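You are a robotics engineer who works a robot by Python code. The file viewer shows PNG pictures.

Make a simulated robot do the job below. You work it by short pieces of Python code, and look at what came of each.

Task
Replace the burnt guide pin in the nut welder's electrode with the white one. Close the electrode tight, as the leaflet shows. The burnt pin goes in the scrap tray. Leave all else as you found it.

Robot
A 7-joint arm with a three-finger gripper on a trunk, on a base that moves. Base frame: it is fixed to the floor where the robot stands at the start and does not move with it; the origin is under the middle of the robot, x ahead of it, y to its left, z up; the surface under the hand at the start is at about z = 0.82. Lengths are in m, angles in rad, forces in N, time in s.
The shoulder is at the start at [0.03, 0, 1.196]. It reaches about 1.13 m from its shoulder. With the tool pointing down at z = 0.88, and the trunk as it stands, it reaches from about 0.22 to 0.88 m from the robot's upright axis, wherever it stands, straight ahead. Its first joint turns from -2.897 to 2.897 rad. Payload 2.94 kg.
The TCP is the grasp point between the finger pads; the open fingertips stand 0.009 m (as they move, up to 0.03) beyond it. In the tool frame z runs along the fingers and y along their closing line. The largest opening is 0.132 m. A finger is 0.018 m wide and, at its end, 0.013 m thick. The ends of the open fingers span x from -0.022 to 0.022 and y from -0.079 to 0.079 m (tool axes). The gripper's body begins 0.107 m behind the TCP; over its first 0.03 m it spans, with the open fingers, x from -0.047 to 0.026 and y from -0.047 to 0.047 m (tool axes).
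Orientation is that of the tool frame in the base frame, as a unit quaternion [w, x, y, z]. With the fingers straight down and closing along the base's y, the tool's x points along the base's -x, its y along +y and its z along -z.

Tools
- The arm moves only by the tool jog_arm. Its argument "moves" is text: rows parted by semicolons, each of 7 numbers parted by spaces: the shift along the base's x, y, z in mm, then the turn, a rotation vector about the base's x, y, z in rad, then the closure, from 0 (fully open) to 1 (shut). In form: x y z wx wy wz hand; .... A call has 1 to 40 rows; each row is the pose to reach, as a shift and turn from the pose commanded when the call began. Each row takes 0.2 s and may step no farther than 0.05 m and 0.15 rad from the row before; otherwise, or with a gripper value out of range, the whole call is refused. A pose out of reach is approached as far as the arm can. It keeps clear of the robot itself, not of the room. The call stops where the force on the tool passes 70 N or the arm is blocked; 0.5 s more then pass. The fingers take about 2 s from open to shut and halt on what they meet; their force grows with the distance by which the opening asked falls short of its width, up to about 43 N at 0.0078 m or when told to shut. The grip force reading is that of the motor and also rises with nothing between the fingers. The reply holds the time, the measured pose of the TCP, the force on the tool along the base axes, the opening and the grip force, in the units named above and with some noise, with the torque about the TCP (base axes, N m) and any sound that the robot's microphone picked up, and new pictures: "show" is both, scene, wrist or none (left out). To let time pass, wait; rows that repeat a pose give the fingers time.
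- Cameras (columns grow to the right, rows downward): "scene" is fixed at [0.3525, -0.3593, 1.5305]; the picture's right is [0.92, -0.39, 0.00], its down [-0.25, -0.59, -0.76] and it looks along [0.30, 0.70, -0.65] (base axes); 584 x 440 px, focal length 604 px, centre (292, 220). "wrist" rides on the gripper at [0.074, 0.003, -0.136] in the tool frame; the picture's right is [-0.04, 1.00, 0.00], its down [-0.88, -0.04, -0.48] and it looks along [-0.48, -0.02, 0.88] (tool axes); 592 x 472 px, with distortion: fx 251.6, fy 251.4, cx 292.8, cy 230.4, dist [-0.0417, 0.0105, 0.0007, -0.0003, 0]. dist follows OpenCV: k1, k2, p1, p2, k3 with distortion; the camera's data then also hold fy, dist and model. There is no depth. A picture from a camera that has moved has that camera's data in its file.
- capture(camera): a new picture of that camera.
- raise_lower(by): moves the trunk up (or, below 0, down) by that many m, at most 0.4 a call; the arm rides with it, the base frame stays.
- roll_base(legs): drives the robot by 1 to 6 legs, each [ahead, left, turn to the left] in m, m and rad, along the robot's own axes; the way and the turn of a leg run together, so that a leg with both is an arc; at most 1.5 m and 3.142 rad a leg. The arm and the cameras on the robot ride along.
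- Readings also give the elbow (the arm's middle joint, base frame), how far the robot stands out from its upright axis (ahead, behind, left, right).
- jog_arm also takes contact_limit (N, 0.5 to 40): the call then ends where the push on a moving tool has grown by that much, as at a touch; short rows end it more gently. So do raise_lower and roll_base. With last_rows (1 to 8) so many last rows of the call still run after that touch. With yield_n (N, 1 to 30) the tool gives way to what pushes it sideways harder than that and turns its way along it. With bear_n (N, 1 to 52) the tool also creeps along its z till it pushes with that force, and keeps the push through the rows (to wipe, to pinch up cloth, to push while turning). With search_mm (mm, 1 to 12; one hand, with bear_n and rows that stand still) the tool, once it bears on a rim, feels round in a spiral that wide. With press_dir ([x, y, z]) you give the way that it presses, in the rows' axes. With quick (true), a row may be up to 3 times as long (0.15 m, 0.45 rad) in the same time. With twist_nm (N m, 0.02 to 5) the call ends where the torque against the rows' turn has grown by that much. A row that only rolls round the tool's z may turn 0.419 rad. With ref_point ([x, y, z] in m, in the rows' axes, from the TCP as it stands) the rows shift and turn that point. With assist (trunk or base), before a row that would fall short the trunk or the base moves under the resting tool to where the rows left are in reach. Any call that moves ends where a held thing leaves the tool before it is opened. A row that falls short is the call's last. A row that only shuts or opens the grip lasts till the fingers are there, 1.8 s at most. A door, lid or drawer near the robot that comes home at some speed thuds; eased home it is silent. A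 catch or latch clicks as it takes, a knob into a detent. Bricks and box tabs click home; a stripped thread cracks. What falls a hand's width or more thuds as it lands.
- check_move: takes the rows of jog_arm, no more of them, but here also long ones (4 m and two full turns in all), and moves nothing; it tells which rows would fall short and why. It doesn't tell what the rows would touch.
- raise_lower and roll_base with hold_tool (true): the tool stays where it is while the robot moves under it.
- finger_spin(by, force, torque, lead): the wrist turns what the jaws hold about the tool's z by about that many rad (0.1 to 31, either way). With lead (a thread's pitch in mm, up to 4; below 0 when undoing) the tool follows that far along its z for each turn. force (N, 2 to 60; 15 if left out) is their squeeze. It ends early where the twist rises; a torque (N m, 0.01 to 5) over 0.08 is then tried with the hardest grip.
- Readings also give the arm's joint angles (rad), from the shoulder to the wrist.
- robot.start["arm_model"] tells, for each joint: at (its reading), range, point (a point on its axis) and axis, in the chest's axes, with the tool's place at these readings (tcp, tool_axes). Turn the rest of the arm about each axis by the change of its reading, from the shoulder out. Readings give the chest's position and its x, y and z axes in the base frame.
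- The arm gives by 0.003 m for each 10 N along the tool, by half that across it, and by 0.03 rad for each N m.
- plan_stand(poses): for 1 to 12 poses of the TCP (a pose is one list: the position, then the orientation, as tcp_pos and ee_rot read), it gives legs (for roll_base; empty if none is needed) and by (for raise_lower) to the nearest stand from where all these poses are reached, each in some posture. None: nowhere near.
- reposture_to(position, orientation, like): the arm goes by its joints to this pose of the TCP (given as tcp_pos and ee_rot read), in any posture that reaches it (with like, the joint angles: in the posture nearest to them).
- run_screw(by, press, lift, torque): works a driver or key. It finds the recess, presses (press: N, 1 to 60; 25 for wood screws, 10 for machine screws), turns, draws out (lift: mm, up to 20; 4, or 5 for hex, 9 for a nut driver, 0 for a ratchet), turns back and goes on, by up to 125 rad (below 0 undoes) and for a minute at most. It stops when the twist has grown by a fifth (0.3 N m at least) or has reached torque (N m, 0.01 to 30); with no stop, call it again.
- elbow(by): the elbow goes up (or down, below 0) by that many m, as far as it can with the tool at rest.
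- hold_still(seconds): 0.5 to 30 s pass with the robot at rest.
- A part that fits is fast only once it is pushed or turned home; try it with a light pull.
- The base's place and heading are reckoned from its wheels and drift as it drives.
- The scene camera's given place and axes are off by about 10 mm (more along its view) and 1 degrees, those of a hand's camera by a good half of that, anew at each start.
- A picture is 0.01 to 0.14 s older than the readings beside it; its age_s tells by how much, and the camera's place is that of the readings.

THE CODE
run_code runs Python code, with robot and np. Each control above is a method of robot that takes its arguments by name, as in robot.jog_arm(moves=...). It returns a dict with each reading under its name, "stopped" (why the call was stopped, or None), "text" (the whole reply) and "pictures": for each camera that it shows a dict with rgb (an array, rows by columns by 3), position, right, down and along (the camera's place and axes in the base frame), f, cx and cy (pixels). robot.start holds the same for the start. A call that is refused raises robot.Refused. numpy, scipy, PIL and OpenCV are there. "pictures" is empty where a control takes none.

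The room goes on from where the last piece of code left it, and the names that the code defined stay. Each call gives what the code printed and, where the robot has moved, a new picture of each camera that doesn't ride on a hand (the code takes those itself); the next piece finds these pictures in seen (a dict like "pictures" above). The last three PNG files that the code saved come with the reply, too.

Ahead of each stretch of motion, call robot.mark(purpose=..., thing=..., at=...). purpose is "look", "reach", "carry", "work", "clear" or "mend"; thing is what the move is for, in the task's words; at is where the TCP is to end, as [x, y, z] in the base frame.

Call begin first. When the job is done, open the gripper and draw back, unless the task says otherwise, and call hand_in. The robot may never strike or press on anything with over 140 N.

Request:
begin()

```text
The code runs in /workdir/runs/start0.
time_s: 0.0
tcp_pos: [0.5249, 0.2781, 1.1762]
ee_rot: [-0.001, 0.0, 1.0, 0.0]
contact_force: [-0.4, 0.1, 0.1]
moment: [0.03, 0.02, -0.05]
grip_width: 0.1321
finger_force: 0.0
joint angles: [-0.51, 0.164, 0.297, 1.58, 0.0, 1.098, 0.51]
elbow: [0.1812, 0.0837, 1.5986]
trunk travel left (down, up): [-0.259, 0.281]
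robot x, y, heading: [-0.0047, -0.0049, -0.0]
stands out: [0.586, 0.27, 0.365, 0.27]
chest position: [0.0053, 0.0032, 1.1946]
chest axes: [[1.0, 0.0, -0.0039], [0.0, 1.0, -0.0029], [0.0039, 0.0029, 1.0]]
at 0 s; pictures: scene
```

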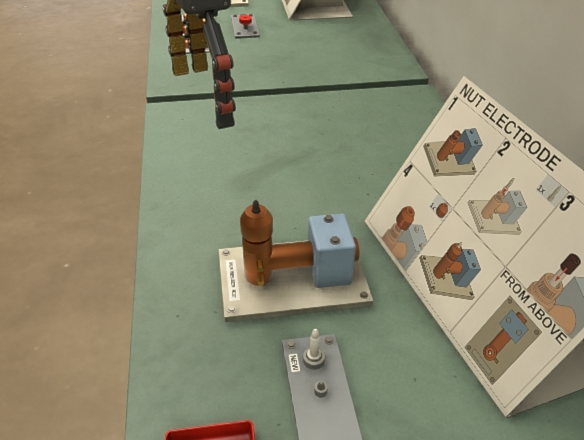

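```python
from PIL import Image
import cv2, json
print(robot.start.keys())
for k,v in robot.start.items():
    if k not in('pictures',): print(k, v)
s=robot.capture(camera='scene'); w=robot.capture(camera='wrist')
print(s['text']); print(w['text'])
S=s['pictures']['scene']; W=w['pictures']['wrist']
print({k:v for k,v in S.items() if k!='rgb'}); print({k:v for k,v in W.items() if k!='rgb'})
Image.fromarray(S['rgb']).resize((1752,1320),Image.LANCZOS).save('s.png')
Image.fromarray(W['rgb']).resize((1184,944),Image.LANCZOS).save('w.png')
```

```text
dict_keys(['stopped', 'text', 'time_s', 'tcp_pos', 'ee_rot', 'contact_force', 'moment', 'grip_width', 'finger_force', 'joint angles', 'elbow', 'trunk travel left (down, up)', 'robot x, y, heading', 'stands out', 'chest position', 'chest axes', 'pictures', 'arm_model'])
stopped None
text time_s: 0.0
tcp_pos: [0.5249, 0.2781, 1.1762]
ee_rot: [-0.001, 0.0, 1.0, 0.0]
contact_force: [-0.4, 0.1, 0.1]
moment: [0.03, 0.02, -0.05]
grip_width: 0.1321
finger_force: 0.0
joint angles: [-0.51, 0.164, 0.297, 1.58, 0.0, 1.098, 0.51]
elbow: [0.1812, 0.0837, 1.5986]
trunk travel left (down, up): [-0.259, 0.281]
robot x, y, heading: [-0.0047, -0.0049, -0.0]
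stands out: [0.586, 0.27, 0.365, 0.27]
chest position: [0.0053, 0.0032, 1.1946]
chest axes: [[1.0, 0.0, -0.0039], [0.0, 1.0, -0.0029], [0.0039, 0.0029, 1.0]]
time_s 0.0
tcp_pos [0.5249, 0.2781, 1.1762]
ee_rot [-0.001, 0.0, 1.0, 0.0]
contact_force [-0.4, 0.1, 0.1]
moment [0.03, 0.02, -0.05]
grip_width 0.1321
finger_force 0.0
joint angles [-0.51, 0.164, 0.297, 1.58, 0.0, 1.098, 0.51]
elbow [0.1812, 0.0837, 1.5986]
trunk travel left (down, up) [-0.259, 0.281]
robot x, y, heading [-0.0047, -0.0049, -0.0]
stands out [0.586, 0.27, 0.365, 0.27]
chest position [0.0053, 0.0032, 1.1946]
chest axes [[1.0, 0.0, -0.0039], [0.0, 1.0, -0.0029], [0.0039, 0.0029, 1.0]]
arm_model {'at': [-0.50929, 0.16493, 0.29601, 1.58005, 0.00017, 1.09711, 0.50929], 'range': [[-2.86234, 2.86234], [-1.46608, 2.05949], [-0.45379, 1.65806], [0.03491, 2.56563], [-2.86234, 2.86234], [-2.00713, 2.00713], [-3.00197, 3.00197]], 'point': [[0.026, -0.0029, -0.1768], [0.0253, -0.0034, 0.0012], [0.0565, 0.0138, 0.2219], [0.1751, 0.08, 0.4043], [0.2945, 0.1466, 0.3822], [0.5135, 0.269, 0.2562], [0.514, 0.2693, 0.1862]], 'axis': [[0.0039, 0.0029, -1.0], [-0.4875, 0.8731, 0.0006], [-0.4875, 0.8731, 0.0006], [-0.4875, 0.8731, 0.0006], [0.7801, 0.4359, -0.4488], [-0.4875, 0.8731, 0.0008], [0.0069, 0.0047, -1.0]], 'slides': [False, False, False, False, False, False, False], 'tcp': [0.5153, 0.2703, -0.0118], 'tool_axes': [[-1.0, 0.0, -0.0069], [0.0, 1.0, 0.0047], [0.0069, 0.0047, -1.0]]}
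taken
taken
{'position': array([ 0.3525, -0.3593,  1.5305]), 'right': array([ 0.9195, -0.3931,  0.    ]), 'down': array([-0.2536, -0.5931, -0.7642]), 'along': array([ 0.3004,  0.7026, -0.645 ]), 'f': 604.4, 'cx': 292.0, 'cy': 220.0, 'age_s': 0.108}
{'position': array([0.4504, 0.2814, 1.3122]), 'right': array([ 0.043 ,  0.9991, -0.0014]), 'down': array([ 0.8791, -0.0372,  0.4752]), 'along': array([ 0.4748, -0.0217, -0.8798]), 'f': 251.6, 'cx': 292.8, 'cy': 230.4, 'fy': 251.4, 'dist': array([-0.0417,  0.0105,  0.0007, -0.0003,  0.    ]), 'model': 'radial', 'age_s': 0.102}
at 0 s; pictures: s.png, w.png
```

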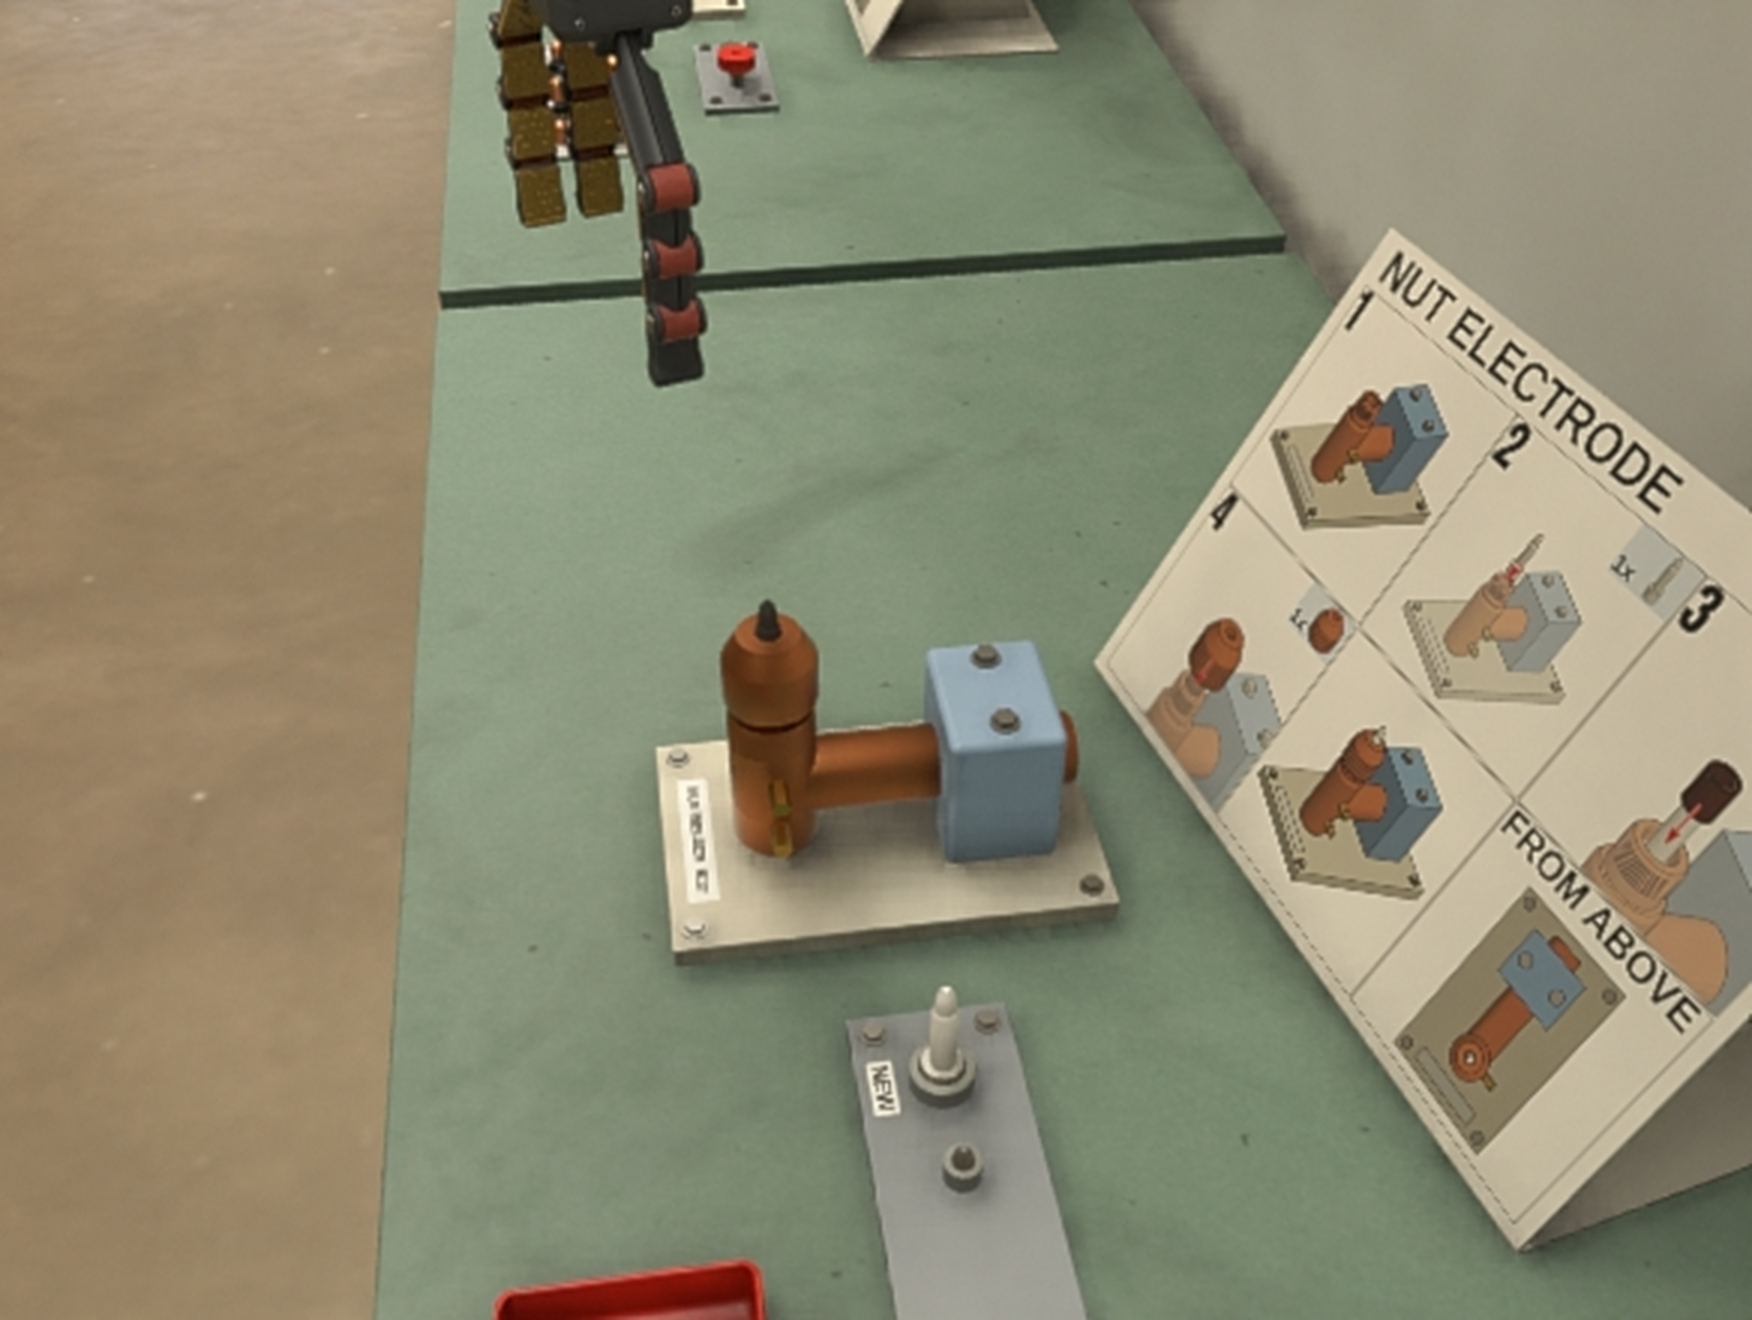

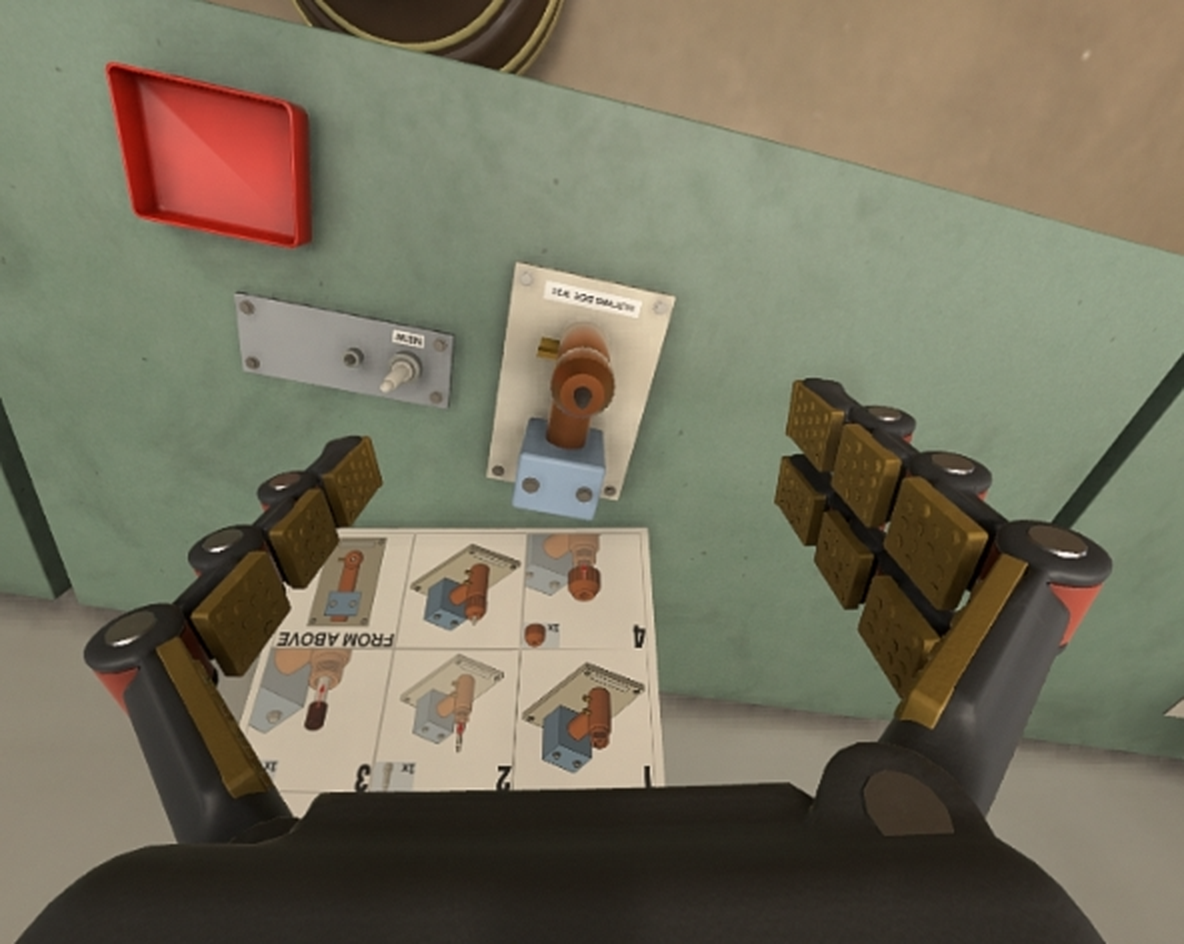

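```python
def avg(cam,n=6):
    ims=[];P=None
    for i in range(n):
        P=robot.capture(camera=cam)['pictures'][cam]; ims.append(P['rgb'].astype(np.float32))
    P=dict(P); P['rgb']=np.clip(np.mean(ims,0)+.5,0,255).astype(np.uint8); return P
def crop(P,box,z,name,rot=0):
    im=Image.fromarray(P['rgb']).crop(box); im=im.resize((im.width*z,im.height*z),Image.BICUBIC)
    if rot: im=im.rotate(rot,expand=True)
    im.save(name)
S0=avg('scene',8); W0=avg('wrist',8)
src=np.float32([[1390/3,230/3],[1095/3,662/3],[1522/3,1250/3],[1900/3,830/3]])
crop(S0,(360,70,584,420),5,'a.png')
crop(W0,(110,255,340,405),6,'b.png',180)
crop(S0,(210,185,390,420),6,'c.png')
```

```text
at 0 s; pictures: a.png, b.png, c.png
```

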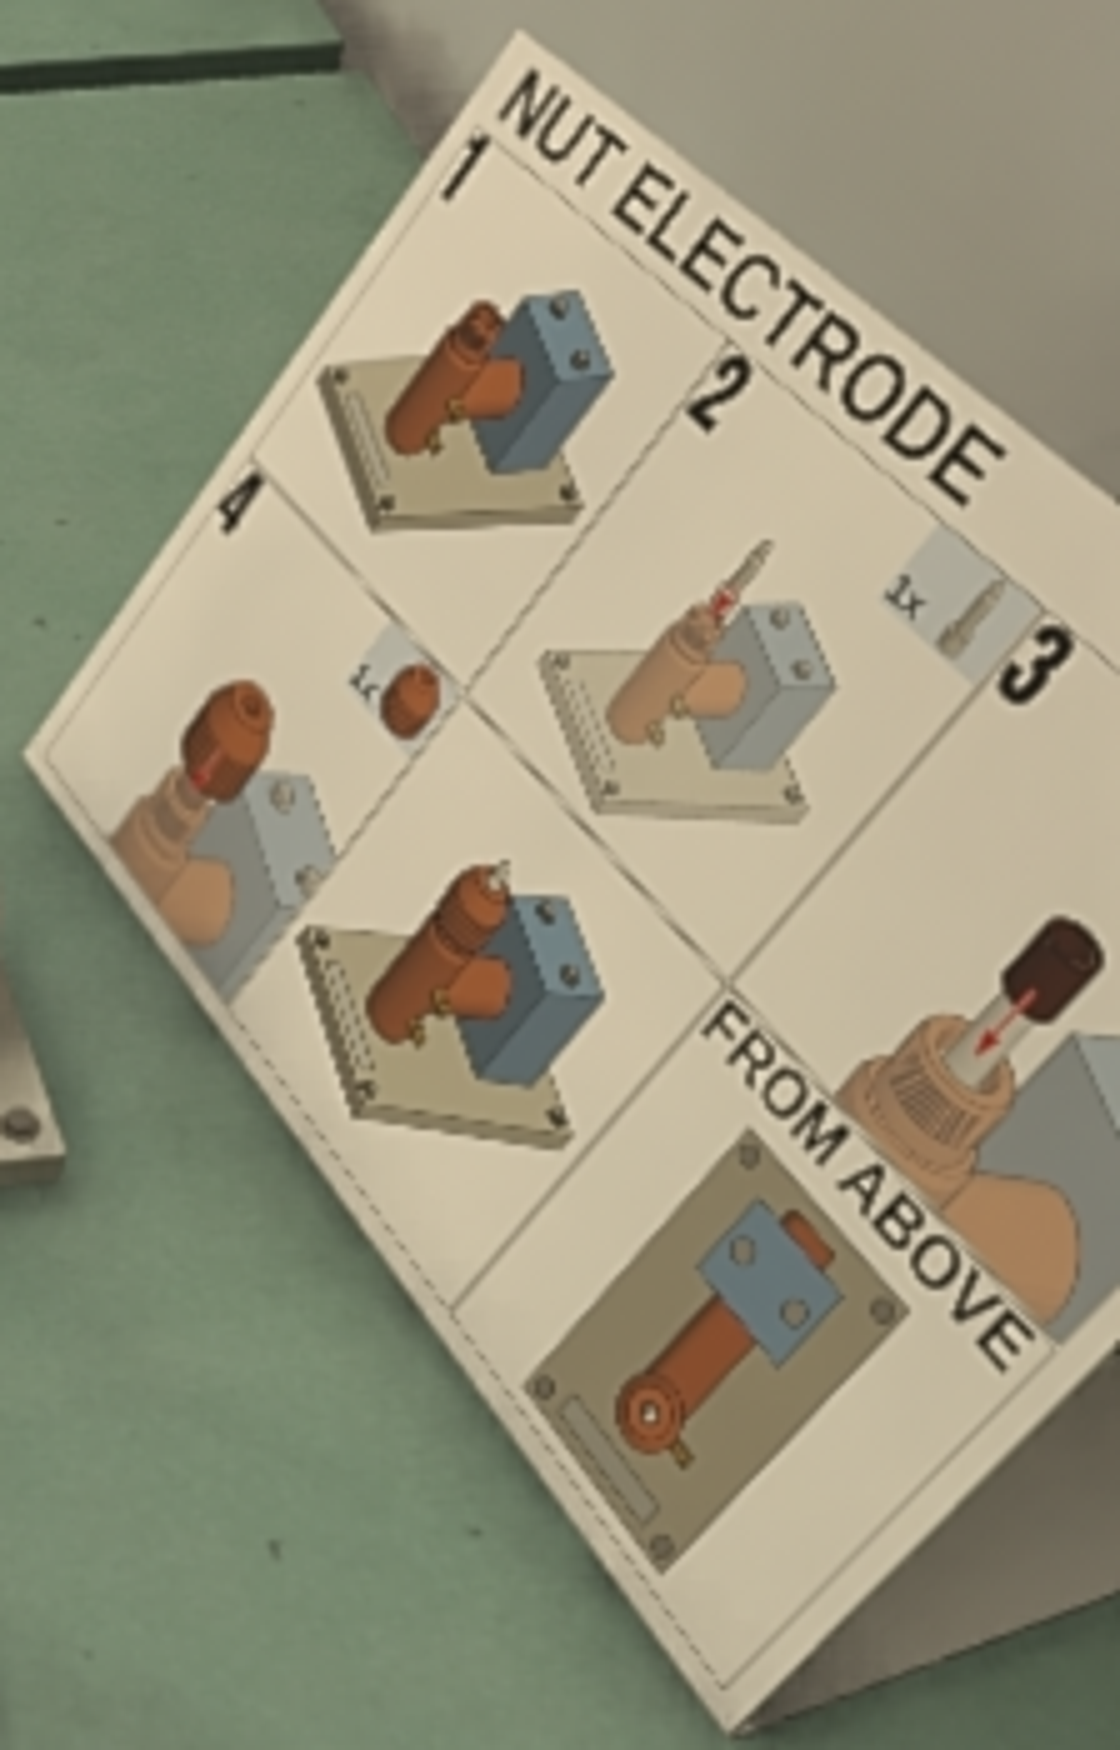

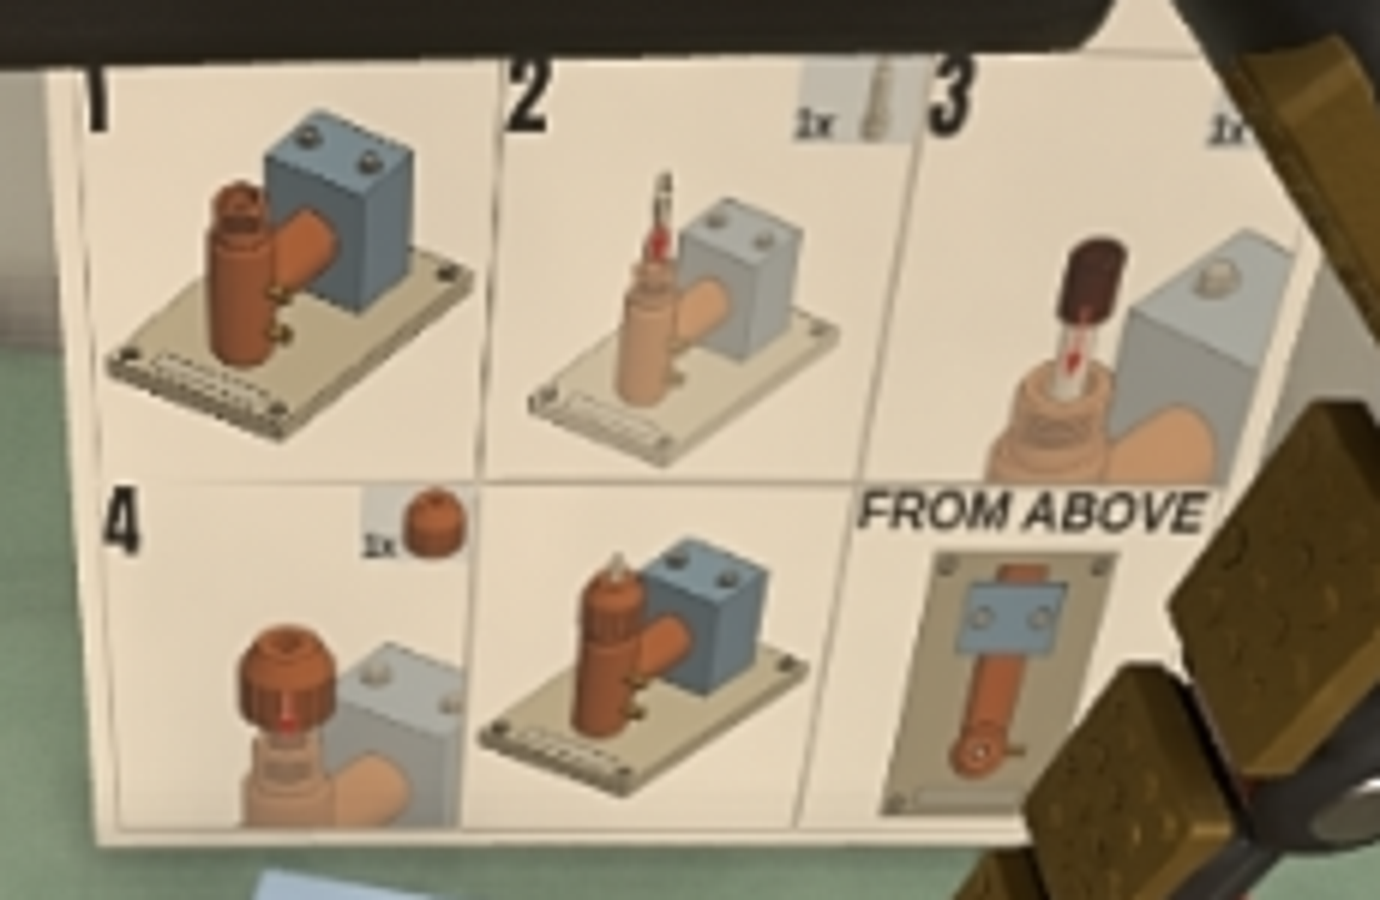

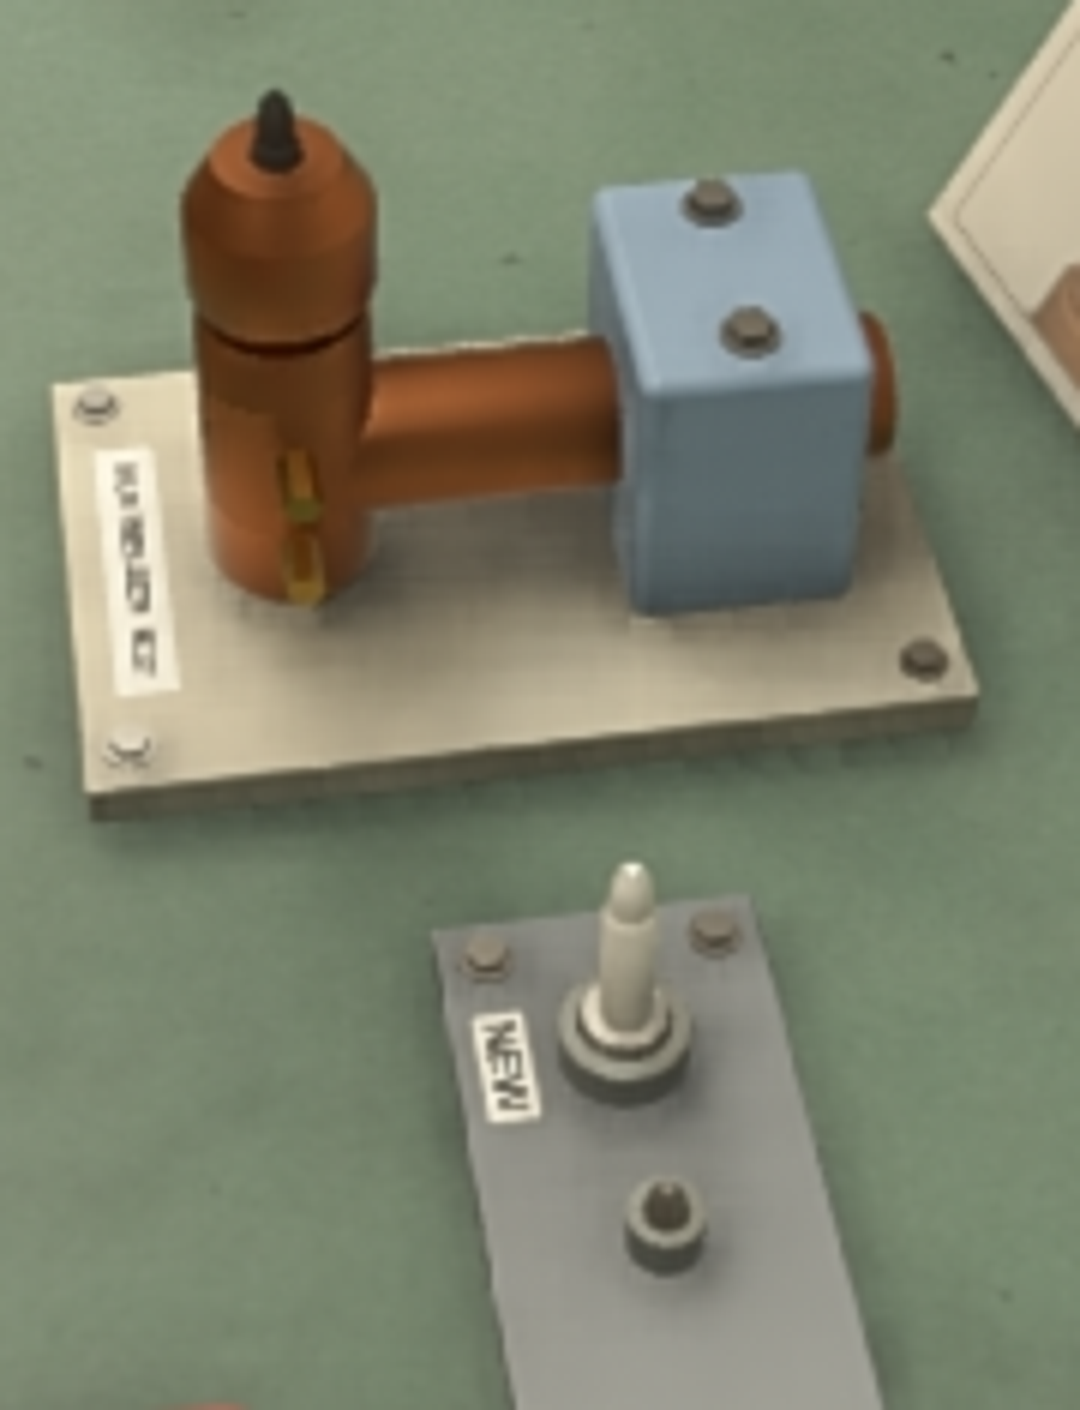

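```python
crop(W0,(230,120,350,270),9,'a.png')
crop(W0,(105,135,235,215),9,'b.png')
crop(W0,(40,20,170,135),7,'c.png')
```

```text
at 0 s; pictures: a.png, b.png, c.png
```

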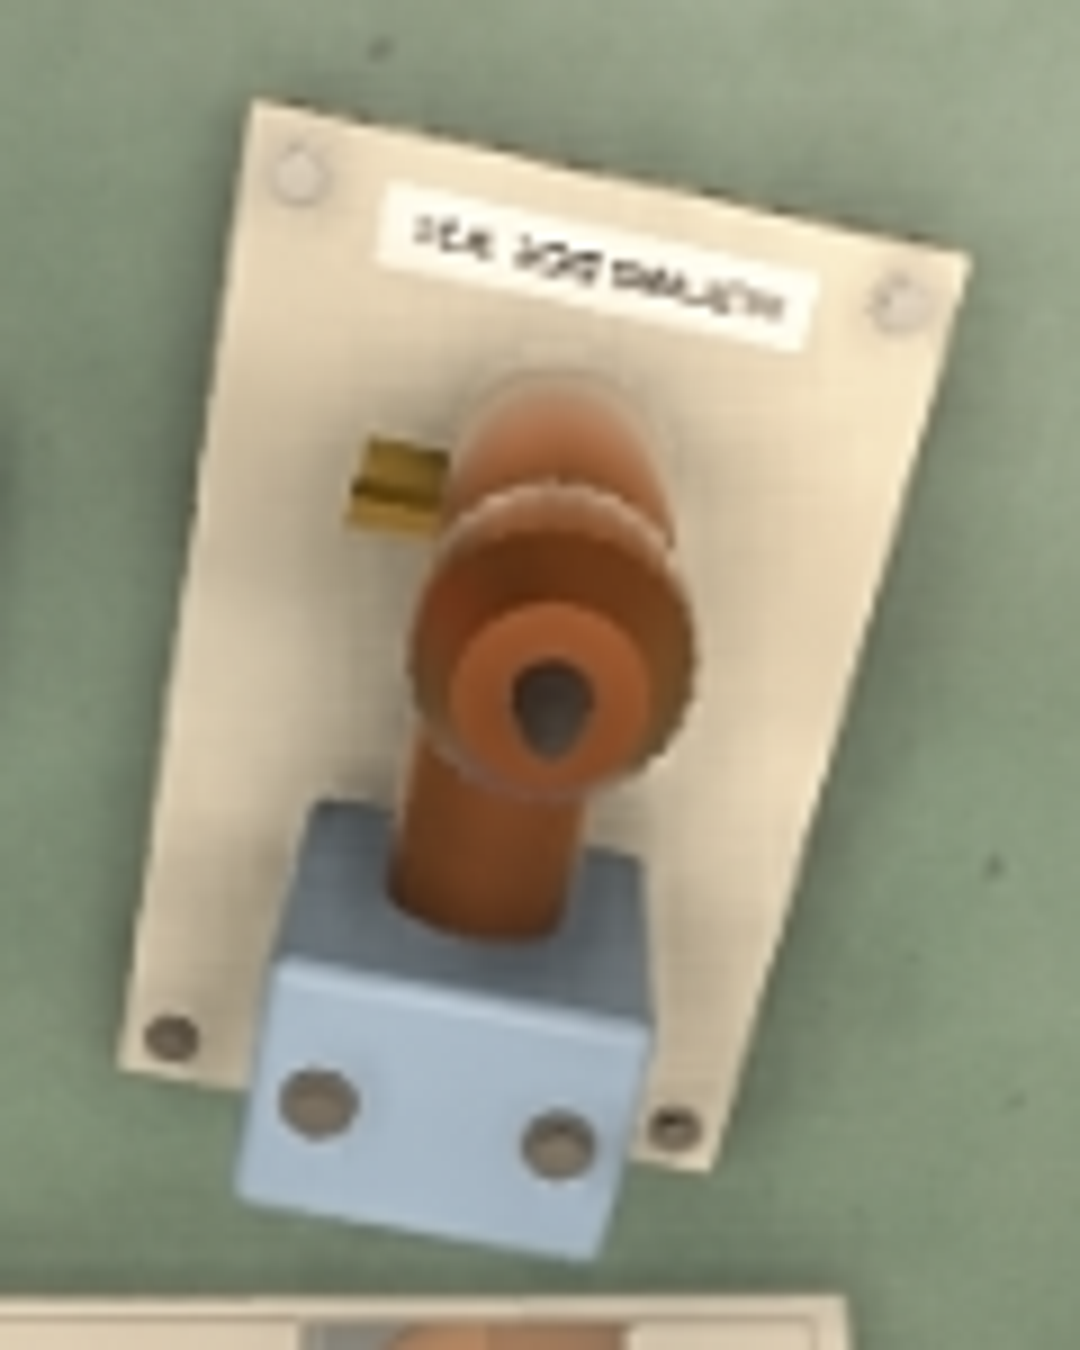

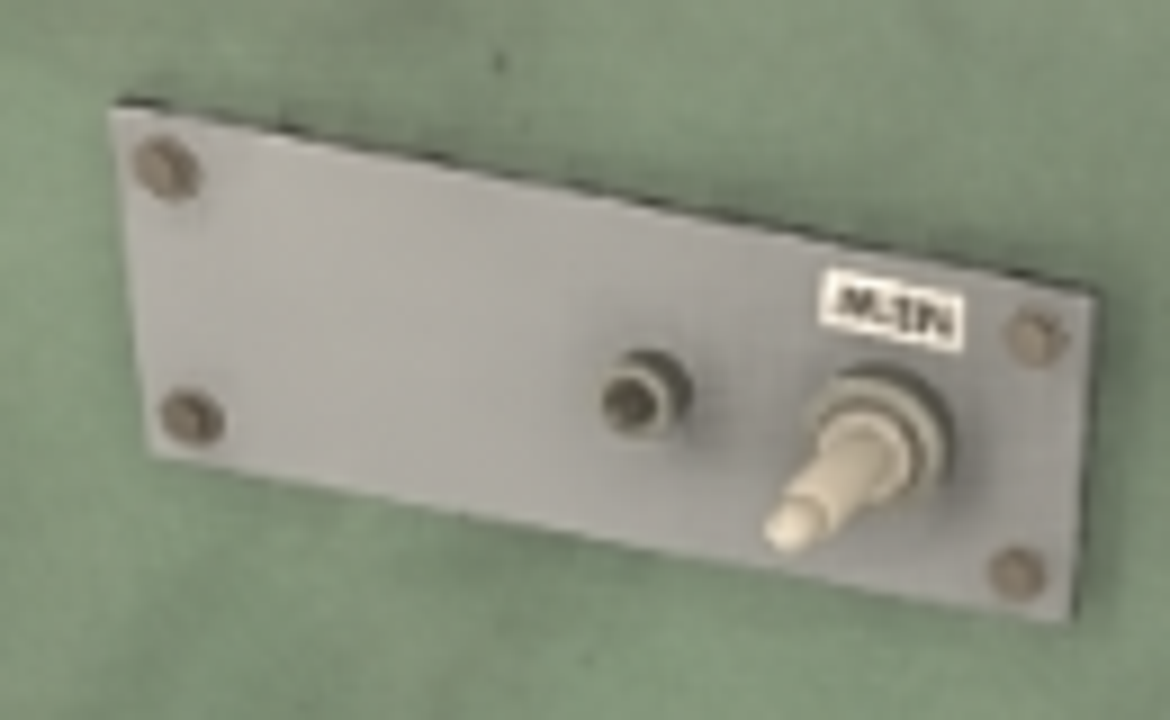

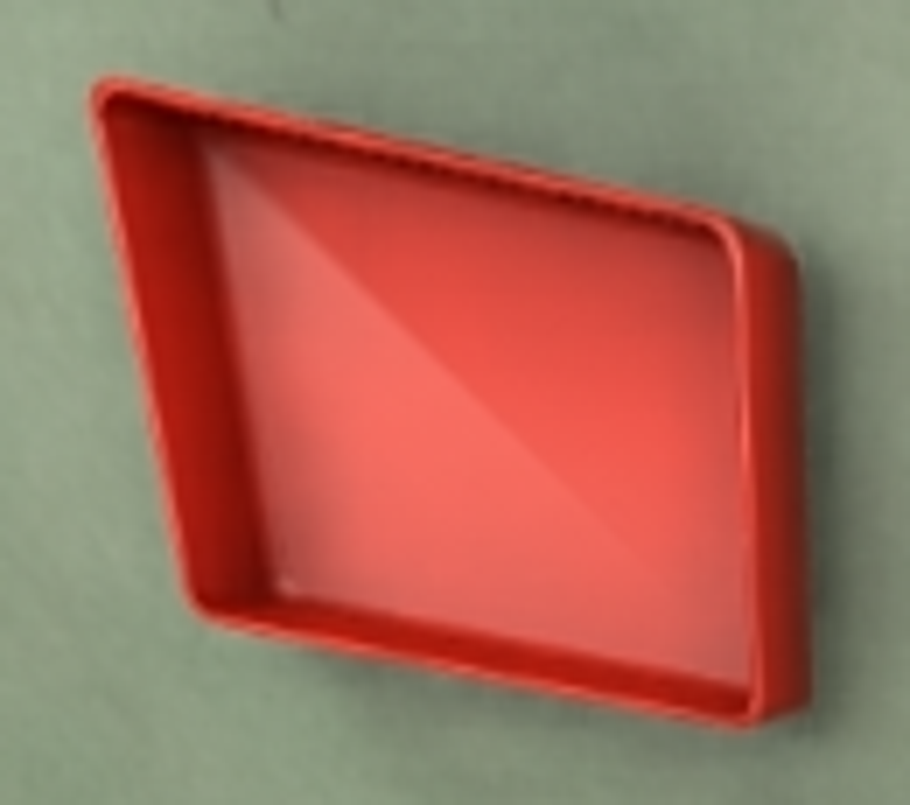

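```python
from scipy.spatial.transform import Rotation as Rot
from scipy.optimize import least_squares
np.set_printoptions(precision=4,suppress=True,linewidth=160)
def Rc(P): return np.array([P['right'],P['down'],P['along']]).T
def ray(P,uv):
    if 'dist' in P:
        K=np.array([[P['f'],0,P['cx']],[0,P['fy'],P['cy']],[0,0,1]])
        x=cv2.undistortPoints(np.array([[uv]],np.float64),K,np.array(P['dist']))[0,0]
    else: x=(np.array(uv)-[P['cx'],P['cy']])/P['f']
    d=Rc(P)@np.array([x[0],x[1],1]); return np.array(P['position']),d/np.linalg.norm(d)
def proj(P,X):
    X=np.atleast_2d(X); c=(X-P['position'])@Rc(P); x=c[:,0]/c[:,2]; y=c[:,1]/c[:,2]
    if 'dist' in P:
        k1,k2,p1,p2,k3=P['dist']; r2=x*x+y*y; g=1+k1*r2+k2*r2*r2
        x,y=x*g+2*p1*x*y+p2*(r2+2*x*x), y*g+p1*(r2+2*y*y)+2*p2*x*y
    return np.squeeze(np.c_[x*P['f']+P['cx'],y*P.get('fy',P['f'])+P['cy']])
def tri(obs):
    A=np.zeros((3,3));b=np.zeros(3);rs=[ray(P,uv) for P,uv in obs]
    for o,d in rs:
        M=np.eye(3)-np.outer(d,d);A+=M;b+=M@o
    X=np.linalg.solve(A,b); return X,[np.linalg.norm(np.cross(X-o,d)) for o,d in rs]
def onz(P,uv,z):
    o,d=ray(P,uv); return o+d*(z-o[2])/d[2]
sc=lambda u,v:(210+u/6,185+v/6)
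wa=lambda u,v:(230+u/9,120+v/9)
wb=lambda u,v:(105+u/9,135+v/9)
wc=lambda u,v:(40+u/7,20+v/7)
pts={'tip':(sc(275,95),wa(550,735)),'captop':(sc(276,155),wa(552,697)),
'c_fl':(sc(52,384),wa(972,257)),'c_fr':(sc(87,793),wa(253,97)),'c_br':(sc(979,692),wa(117,1068)),
'b_fl':(sc(95,404),wa(902,304)),'b_fr':(sc(129,745),wa(299,176)),'b_br':(sc(925,657),wa(171,1040)),
'bb_l':(sc(712,196),wa(558,1150)),'bb_r':(sc(751,326),wa(317,1108)),
'newtip':(sc(632,868),wb(785,533)),'pegtip':(sc(667,1188),wb(622,408)),
'n_fl':(sc(433,931),wb(1096,297)),'n_bl':(sc(749,896),wb(1071,622)),
'nb_fl':(sc(487,953),wb(1035,338)),'nb_bl':(sc(715,927),wb(1016,575)),
'leaf_l':((360+24/5,70+753/5),wa(847,1296))}
for k,(a,b) in pts.items():
    print(k,*tri([(S0,a),(W0,b)]))
for p in [(95,78),(740,222),(755,725),(195,612)]: print(onz(W0,wc(*p),0.85))
for p in [(110,105),(147,455)]: print(onz(W0,wb(*p),0.825))
```

```text
tip [0.5705 0.2735 1.0043] [np.float64(0.002940621809090282), np.float64(0.002940621809090506)]
captop [0.5707 0.2736 0.9863] [np.float64(0.0036409529931003604), np.float64(0.0036409529931004164)]
c_fl [0.5321 0.3573 0.8542] [np.float64(0.004229979166813954), np.float64(0.004229979166813687)]
c_fr [0.4966 0.2188 0.8488] [np.float64(0.0047492263911592825), np.float64(0.004749226391159103)]
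c_br [0.7122 0.1632 0.8491] [np.float64(0.0031816698781670133), np.float64(0.0031816698781669014)]
b_fl [0.5402 0.3435 0.8558] [np.float64(0.004402626109105783), np.float64(0.004402626109105841)]
b_fr [0.5107 0.2267 0.8523] [np.float64(0.005141456837004218), np.float64(0.005141456837004345)]
b_br [0.7042 0.1774 0.8511] [np.float64(0.0030471221638993886), np.float64(0.00304712216389946)]
bb_l [0.6838 0.2692 0.9392] [np.float64(0.0020588379828873926), np.float64(0.0020588379828876307)]
bb_r [0.6728 0.2231 0.9372] [np.float64(0.0026862707036299878), np.float64(0.002686270703629901)]
newtip [0.5874 0.1031 0.9068] [np.float64(0.003886267669774094), np.float64(0.0038862676697739287)]
pegtip [0.5749 0.0543 0.8593] [np.float64(0.004178483405236566), np.float64(0.0041784834052365095)]
n_fl [0.5604 0.1519 0.8421] [np.float64(0.00473442311570029), np.float64(0.004734423115700454)]
n_bl [0.6344 0.1336 0.8402] [np.float64(0.003951851598594771), np.float64(0.003951851598594803)]
nb_fl [0.5682 0.1385 0.8452] [np.float64(0.004198374534157658), np.float64(0.004198374534157833)]
nb_bl [0.6209 0.1249 0.845 ] [np.float64(0.003937947121085017), np.float64(0.003937947121084639)]
leaf_l [0.7908 0.3372 0.8446] [np.float64(0.0015936932138936669), np.float64(0.001593693213893712)]
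[ 0.3431 -0.0751  0.85  ]
[0.3767 0.0569 0.85  ]
[0.4795 0.0291 0.85  ]
[ 0.446  -0.1013  0.85  ]
[ 0.518  -0.0564  0.825 ]
[ 0.5942 -0.0762  0.825 ]
at 0 s; pictures: none, as the robot has not moved
```

```python
def q2R(q): return Rot.from_quat([q[1],q[2],q[3],q[0]])
R0=Rot.from_quat([0,1,0,0])
def Ryaw(a): return Rot.from_rotvec([0,0,a])*R0
cmd={'p':np.array(robot.start['tcp_pos']),'R':R0,'h':0.0}
last=robot.start
views=[dict(W=W0,S=S0,p=np.array(last['tcp_pos']),q=last['ee_rot'],g=last['grip_width'],name='start')]
def fmt(rows): return '; '.join(' '.join(f'{v:.5f}' for v in r) for r in rows)
def brief(r):
    R=q2R(r['ee_rot']); z=R.apply([0,0,1]); x=R.apply([-1,0,0])
    print('t',r['time_s'],'tcp',r['tcp_pos'],'yaw %.3f'%np.arctan2(x[1],x[0]),'zax',z[:2],'F',r['contact_force'],'M',r['moment'],'w',r['grip_width'],'ff',r['finger_force'],'j',r['joint angles'],'stop',r['stopped'])
def jog(rows,**k):
    global last
    r=robot.jog_arm(moves=fmt(rows),**k); last=r
    if not r['stopped']:
        cmd['p']=cmd['p']+np.array(rows[-1][:3])/1000; cmd['R']=Rot.from_rotvec(rows[-1][3:6])*cmd['R']
    else:
        cmd['p']=np.array(r['tcp_pos']); 
    cmd['h']=rows[-1][6]
    return r
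def ease(n):
    t=np.arange(1,n+1)/n; return 0.5-0.5*np.cos(np.pi*t) if n>2 else t
def line(p,R=None,h=None,n=None):
    d=np.array(p)-cmd['p']; w=np.zeros(3) if R is None else (R*cmd['R'].inv()).as_rotvec()
    h=cmd['h'] if h is None else h
    if n is None: n=int(max(2,np.ceil(np.linalg.norm(d)/0.02),np.ceil(np.linalg.norm(w)/0.09)))
    return [[*(d*s*1000),*(w*s),cmd['h']+(h-cmd['h'])*min(1,(i+1)/max(1,n*0.6))] for i,s in enumerate(ease(n))]
def snap(name,n=5):
    v=dict(W=avg('wrist',n),S=avg('scene',n),p=np.array(last['tcp_pos']),q=last['ee_rot'],g=last['grip_width'],name=name); views.append(v); return v
robot.mark(purpose='reach',thing='electrode cap',at=[0.570,0.274,0.97])
r=jog(line([0.570,0.274,1.06],R0,0.42,n=8)); print(r['text'])
v=snap('above_cap')
crop(v['W'],(0,0,592,472),2,'w.png'); crop(v['S'],(180,40,380,330),5,'s.png')
print({k:x for k,x in v['W'].items() if k!='rgb'})
```

```text
time_s: 2.7
tcp_pos: [0.5694, 0.2717, 1.0621]
ee_rot: [0.002, 0.0, 1.0, -0.001]
contact_force: [0.0, 0.5, -0.3]
moment: [0.01, -0.02, -0.01]
grip_width: 0.0763
finger_force: 0.0
joint angles: [-0.466, 0.316, 0.377, 1.536, -0.002, 0.908, 0.468]
elbow: [0.2506, 0.1109, 1.556]
joints allow a turn about the tool's z of: [2.443, -3.316]
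trunk travel left (down, up): [-0.259, 0.281]
robot x, y, heading: [-0.0047, -0.0049, -0.0]
stands out: [0.633, 0.27, 0.332, 0.27]
chest position: [0.0056, 0.0028, 1.1947]
chest axes: [[1.0, 0.0, -0.0044], [0.0, 1.0, -0.0029], [0.0044, 0.0029, 1.0]]
{'position': array([0.4958, 0.275 , 1.1987]), 'right': array([ 0.0435,  0.9991, -0.0018]), 'down': array([ 0.878 , -0.0373,  0.4772]), 'along': array([ 0.4767, -0.0224, -0.8788]), 'f': 251.6, 'cx': 292.8, 'cy': 230.4, 'fy': 251.4, 'dist': array([-0.0417,  0.0105,  0.0007, -0.0003,  0.    ]), 'model': 'radial', 'age_s': 0.081}
at 3 s; pictures: scene, w.png, s.png
```

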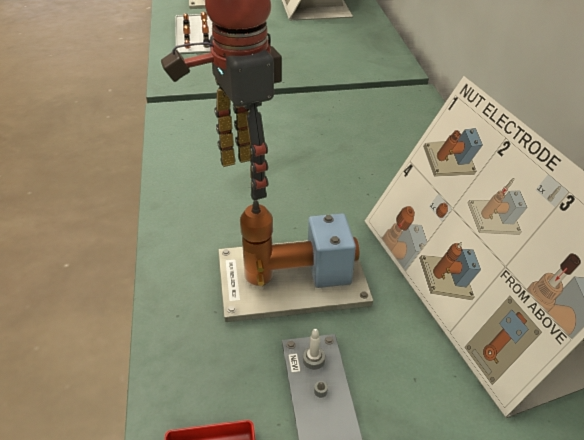

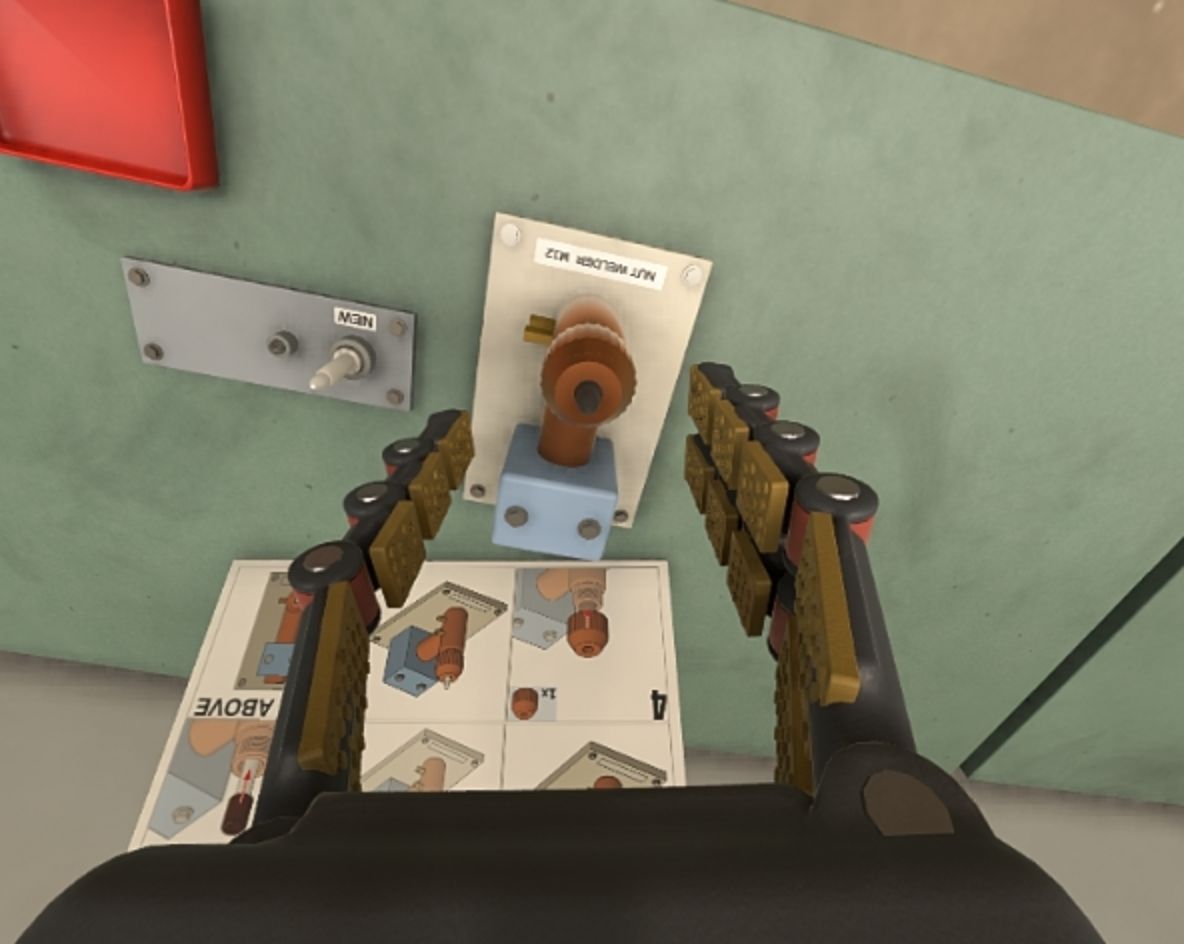

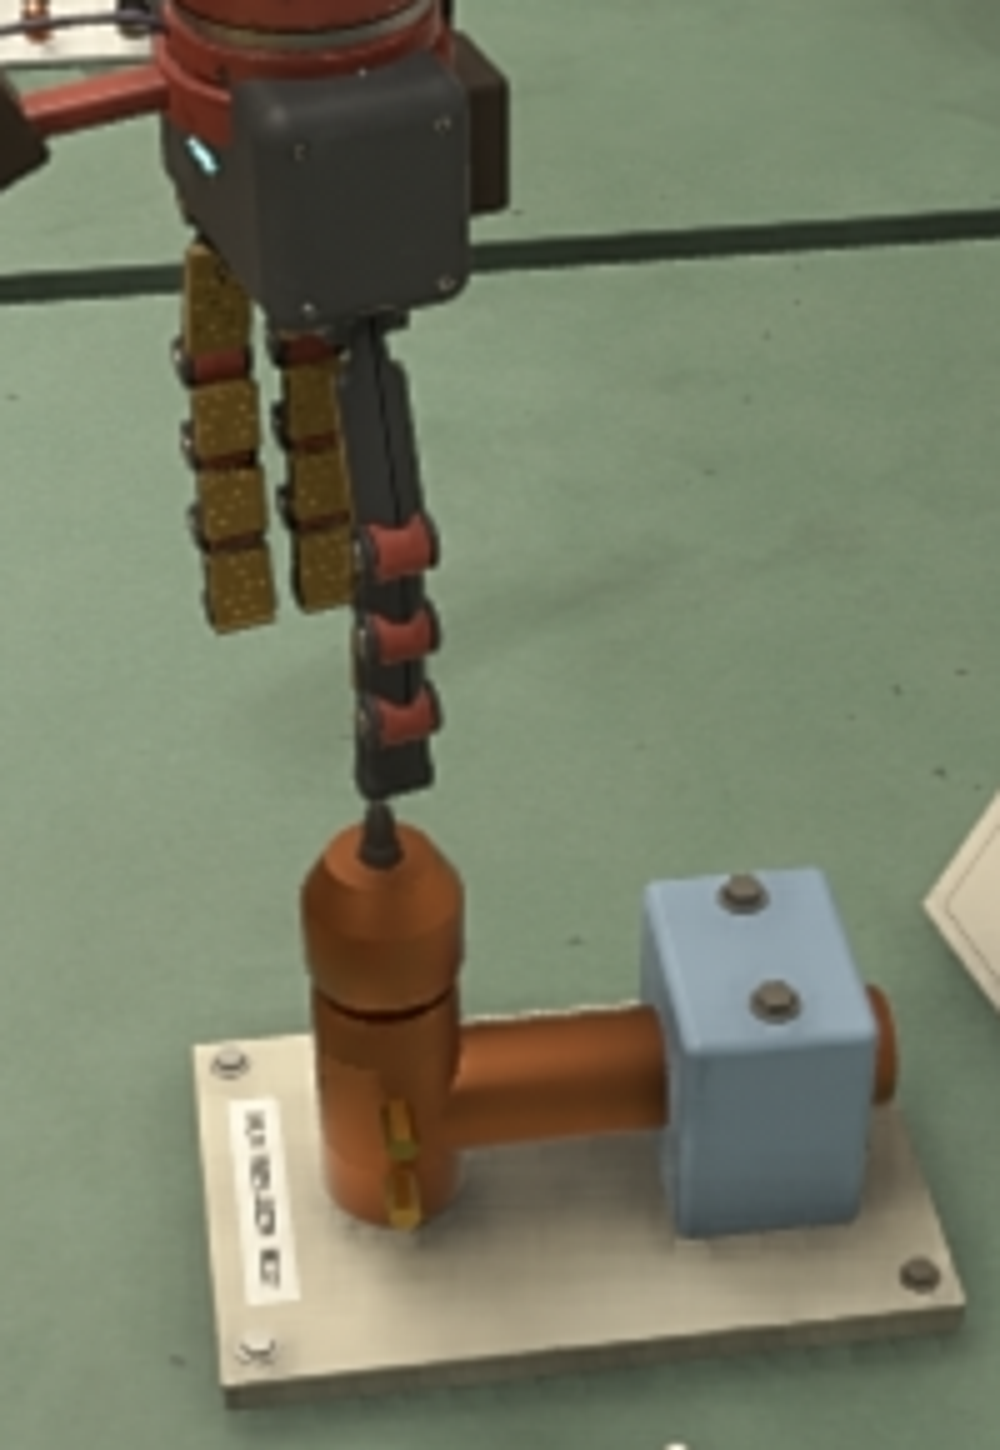

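```python
W1=views[1]['W']; S1=views[1]['S']
crop(W1,(205,95,375,290),8,'a.png')
crop(W1,(50,115,220,215),8,'b.png')
```

```text
at 3 s; pictures: a.png, b.png
```

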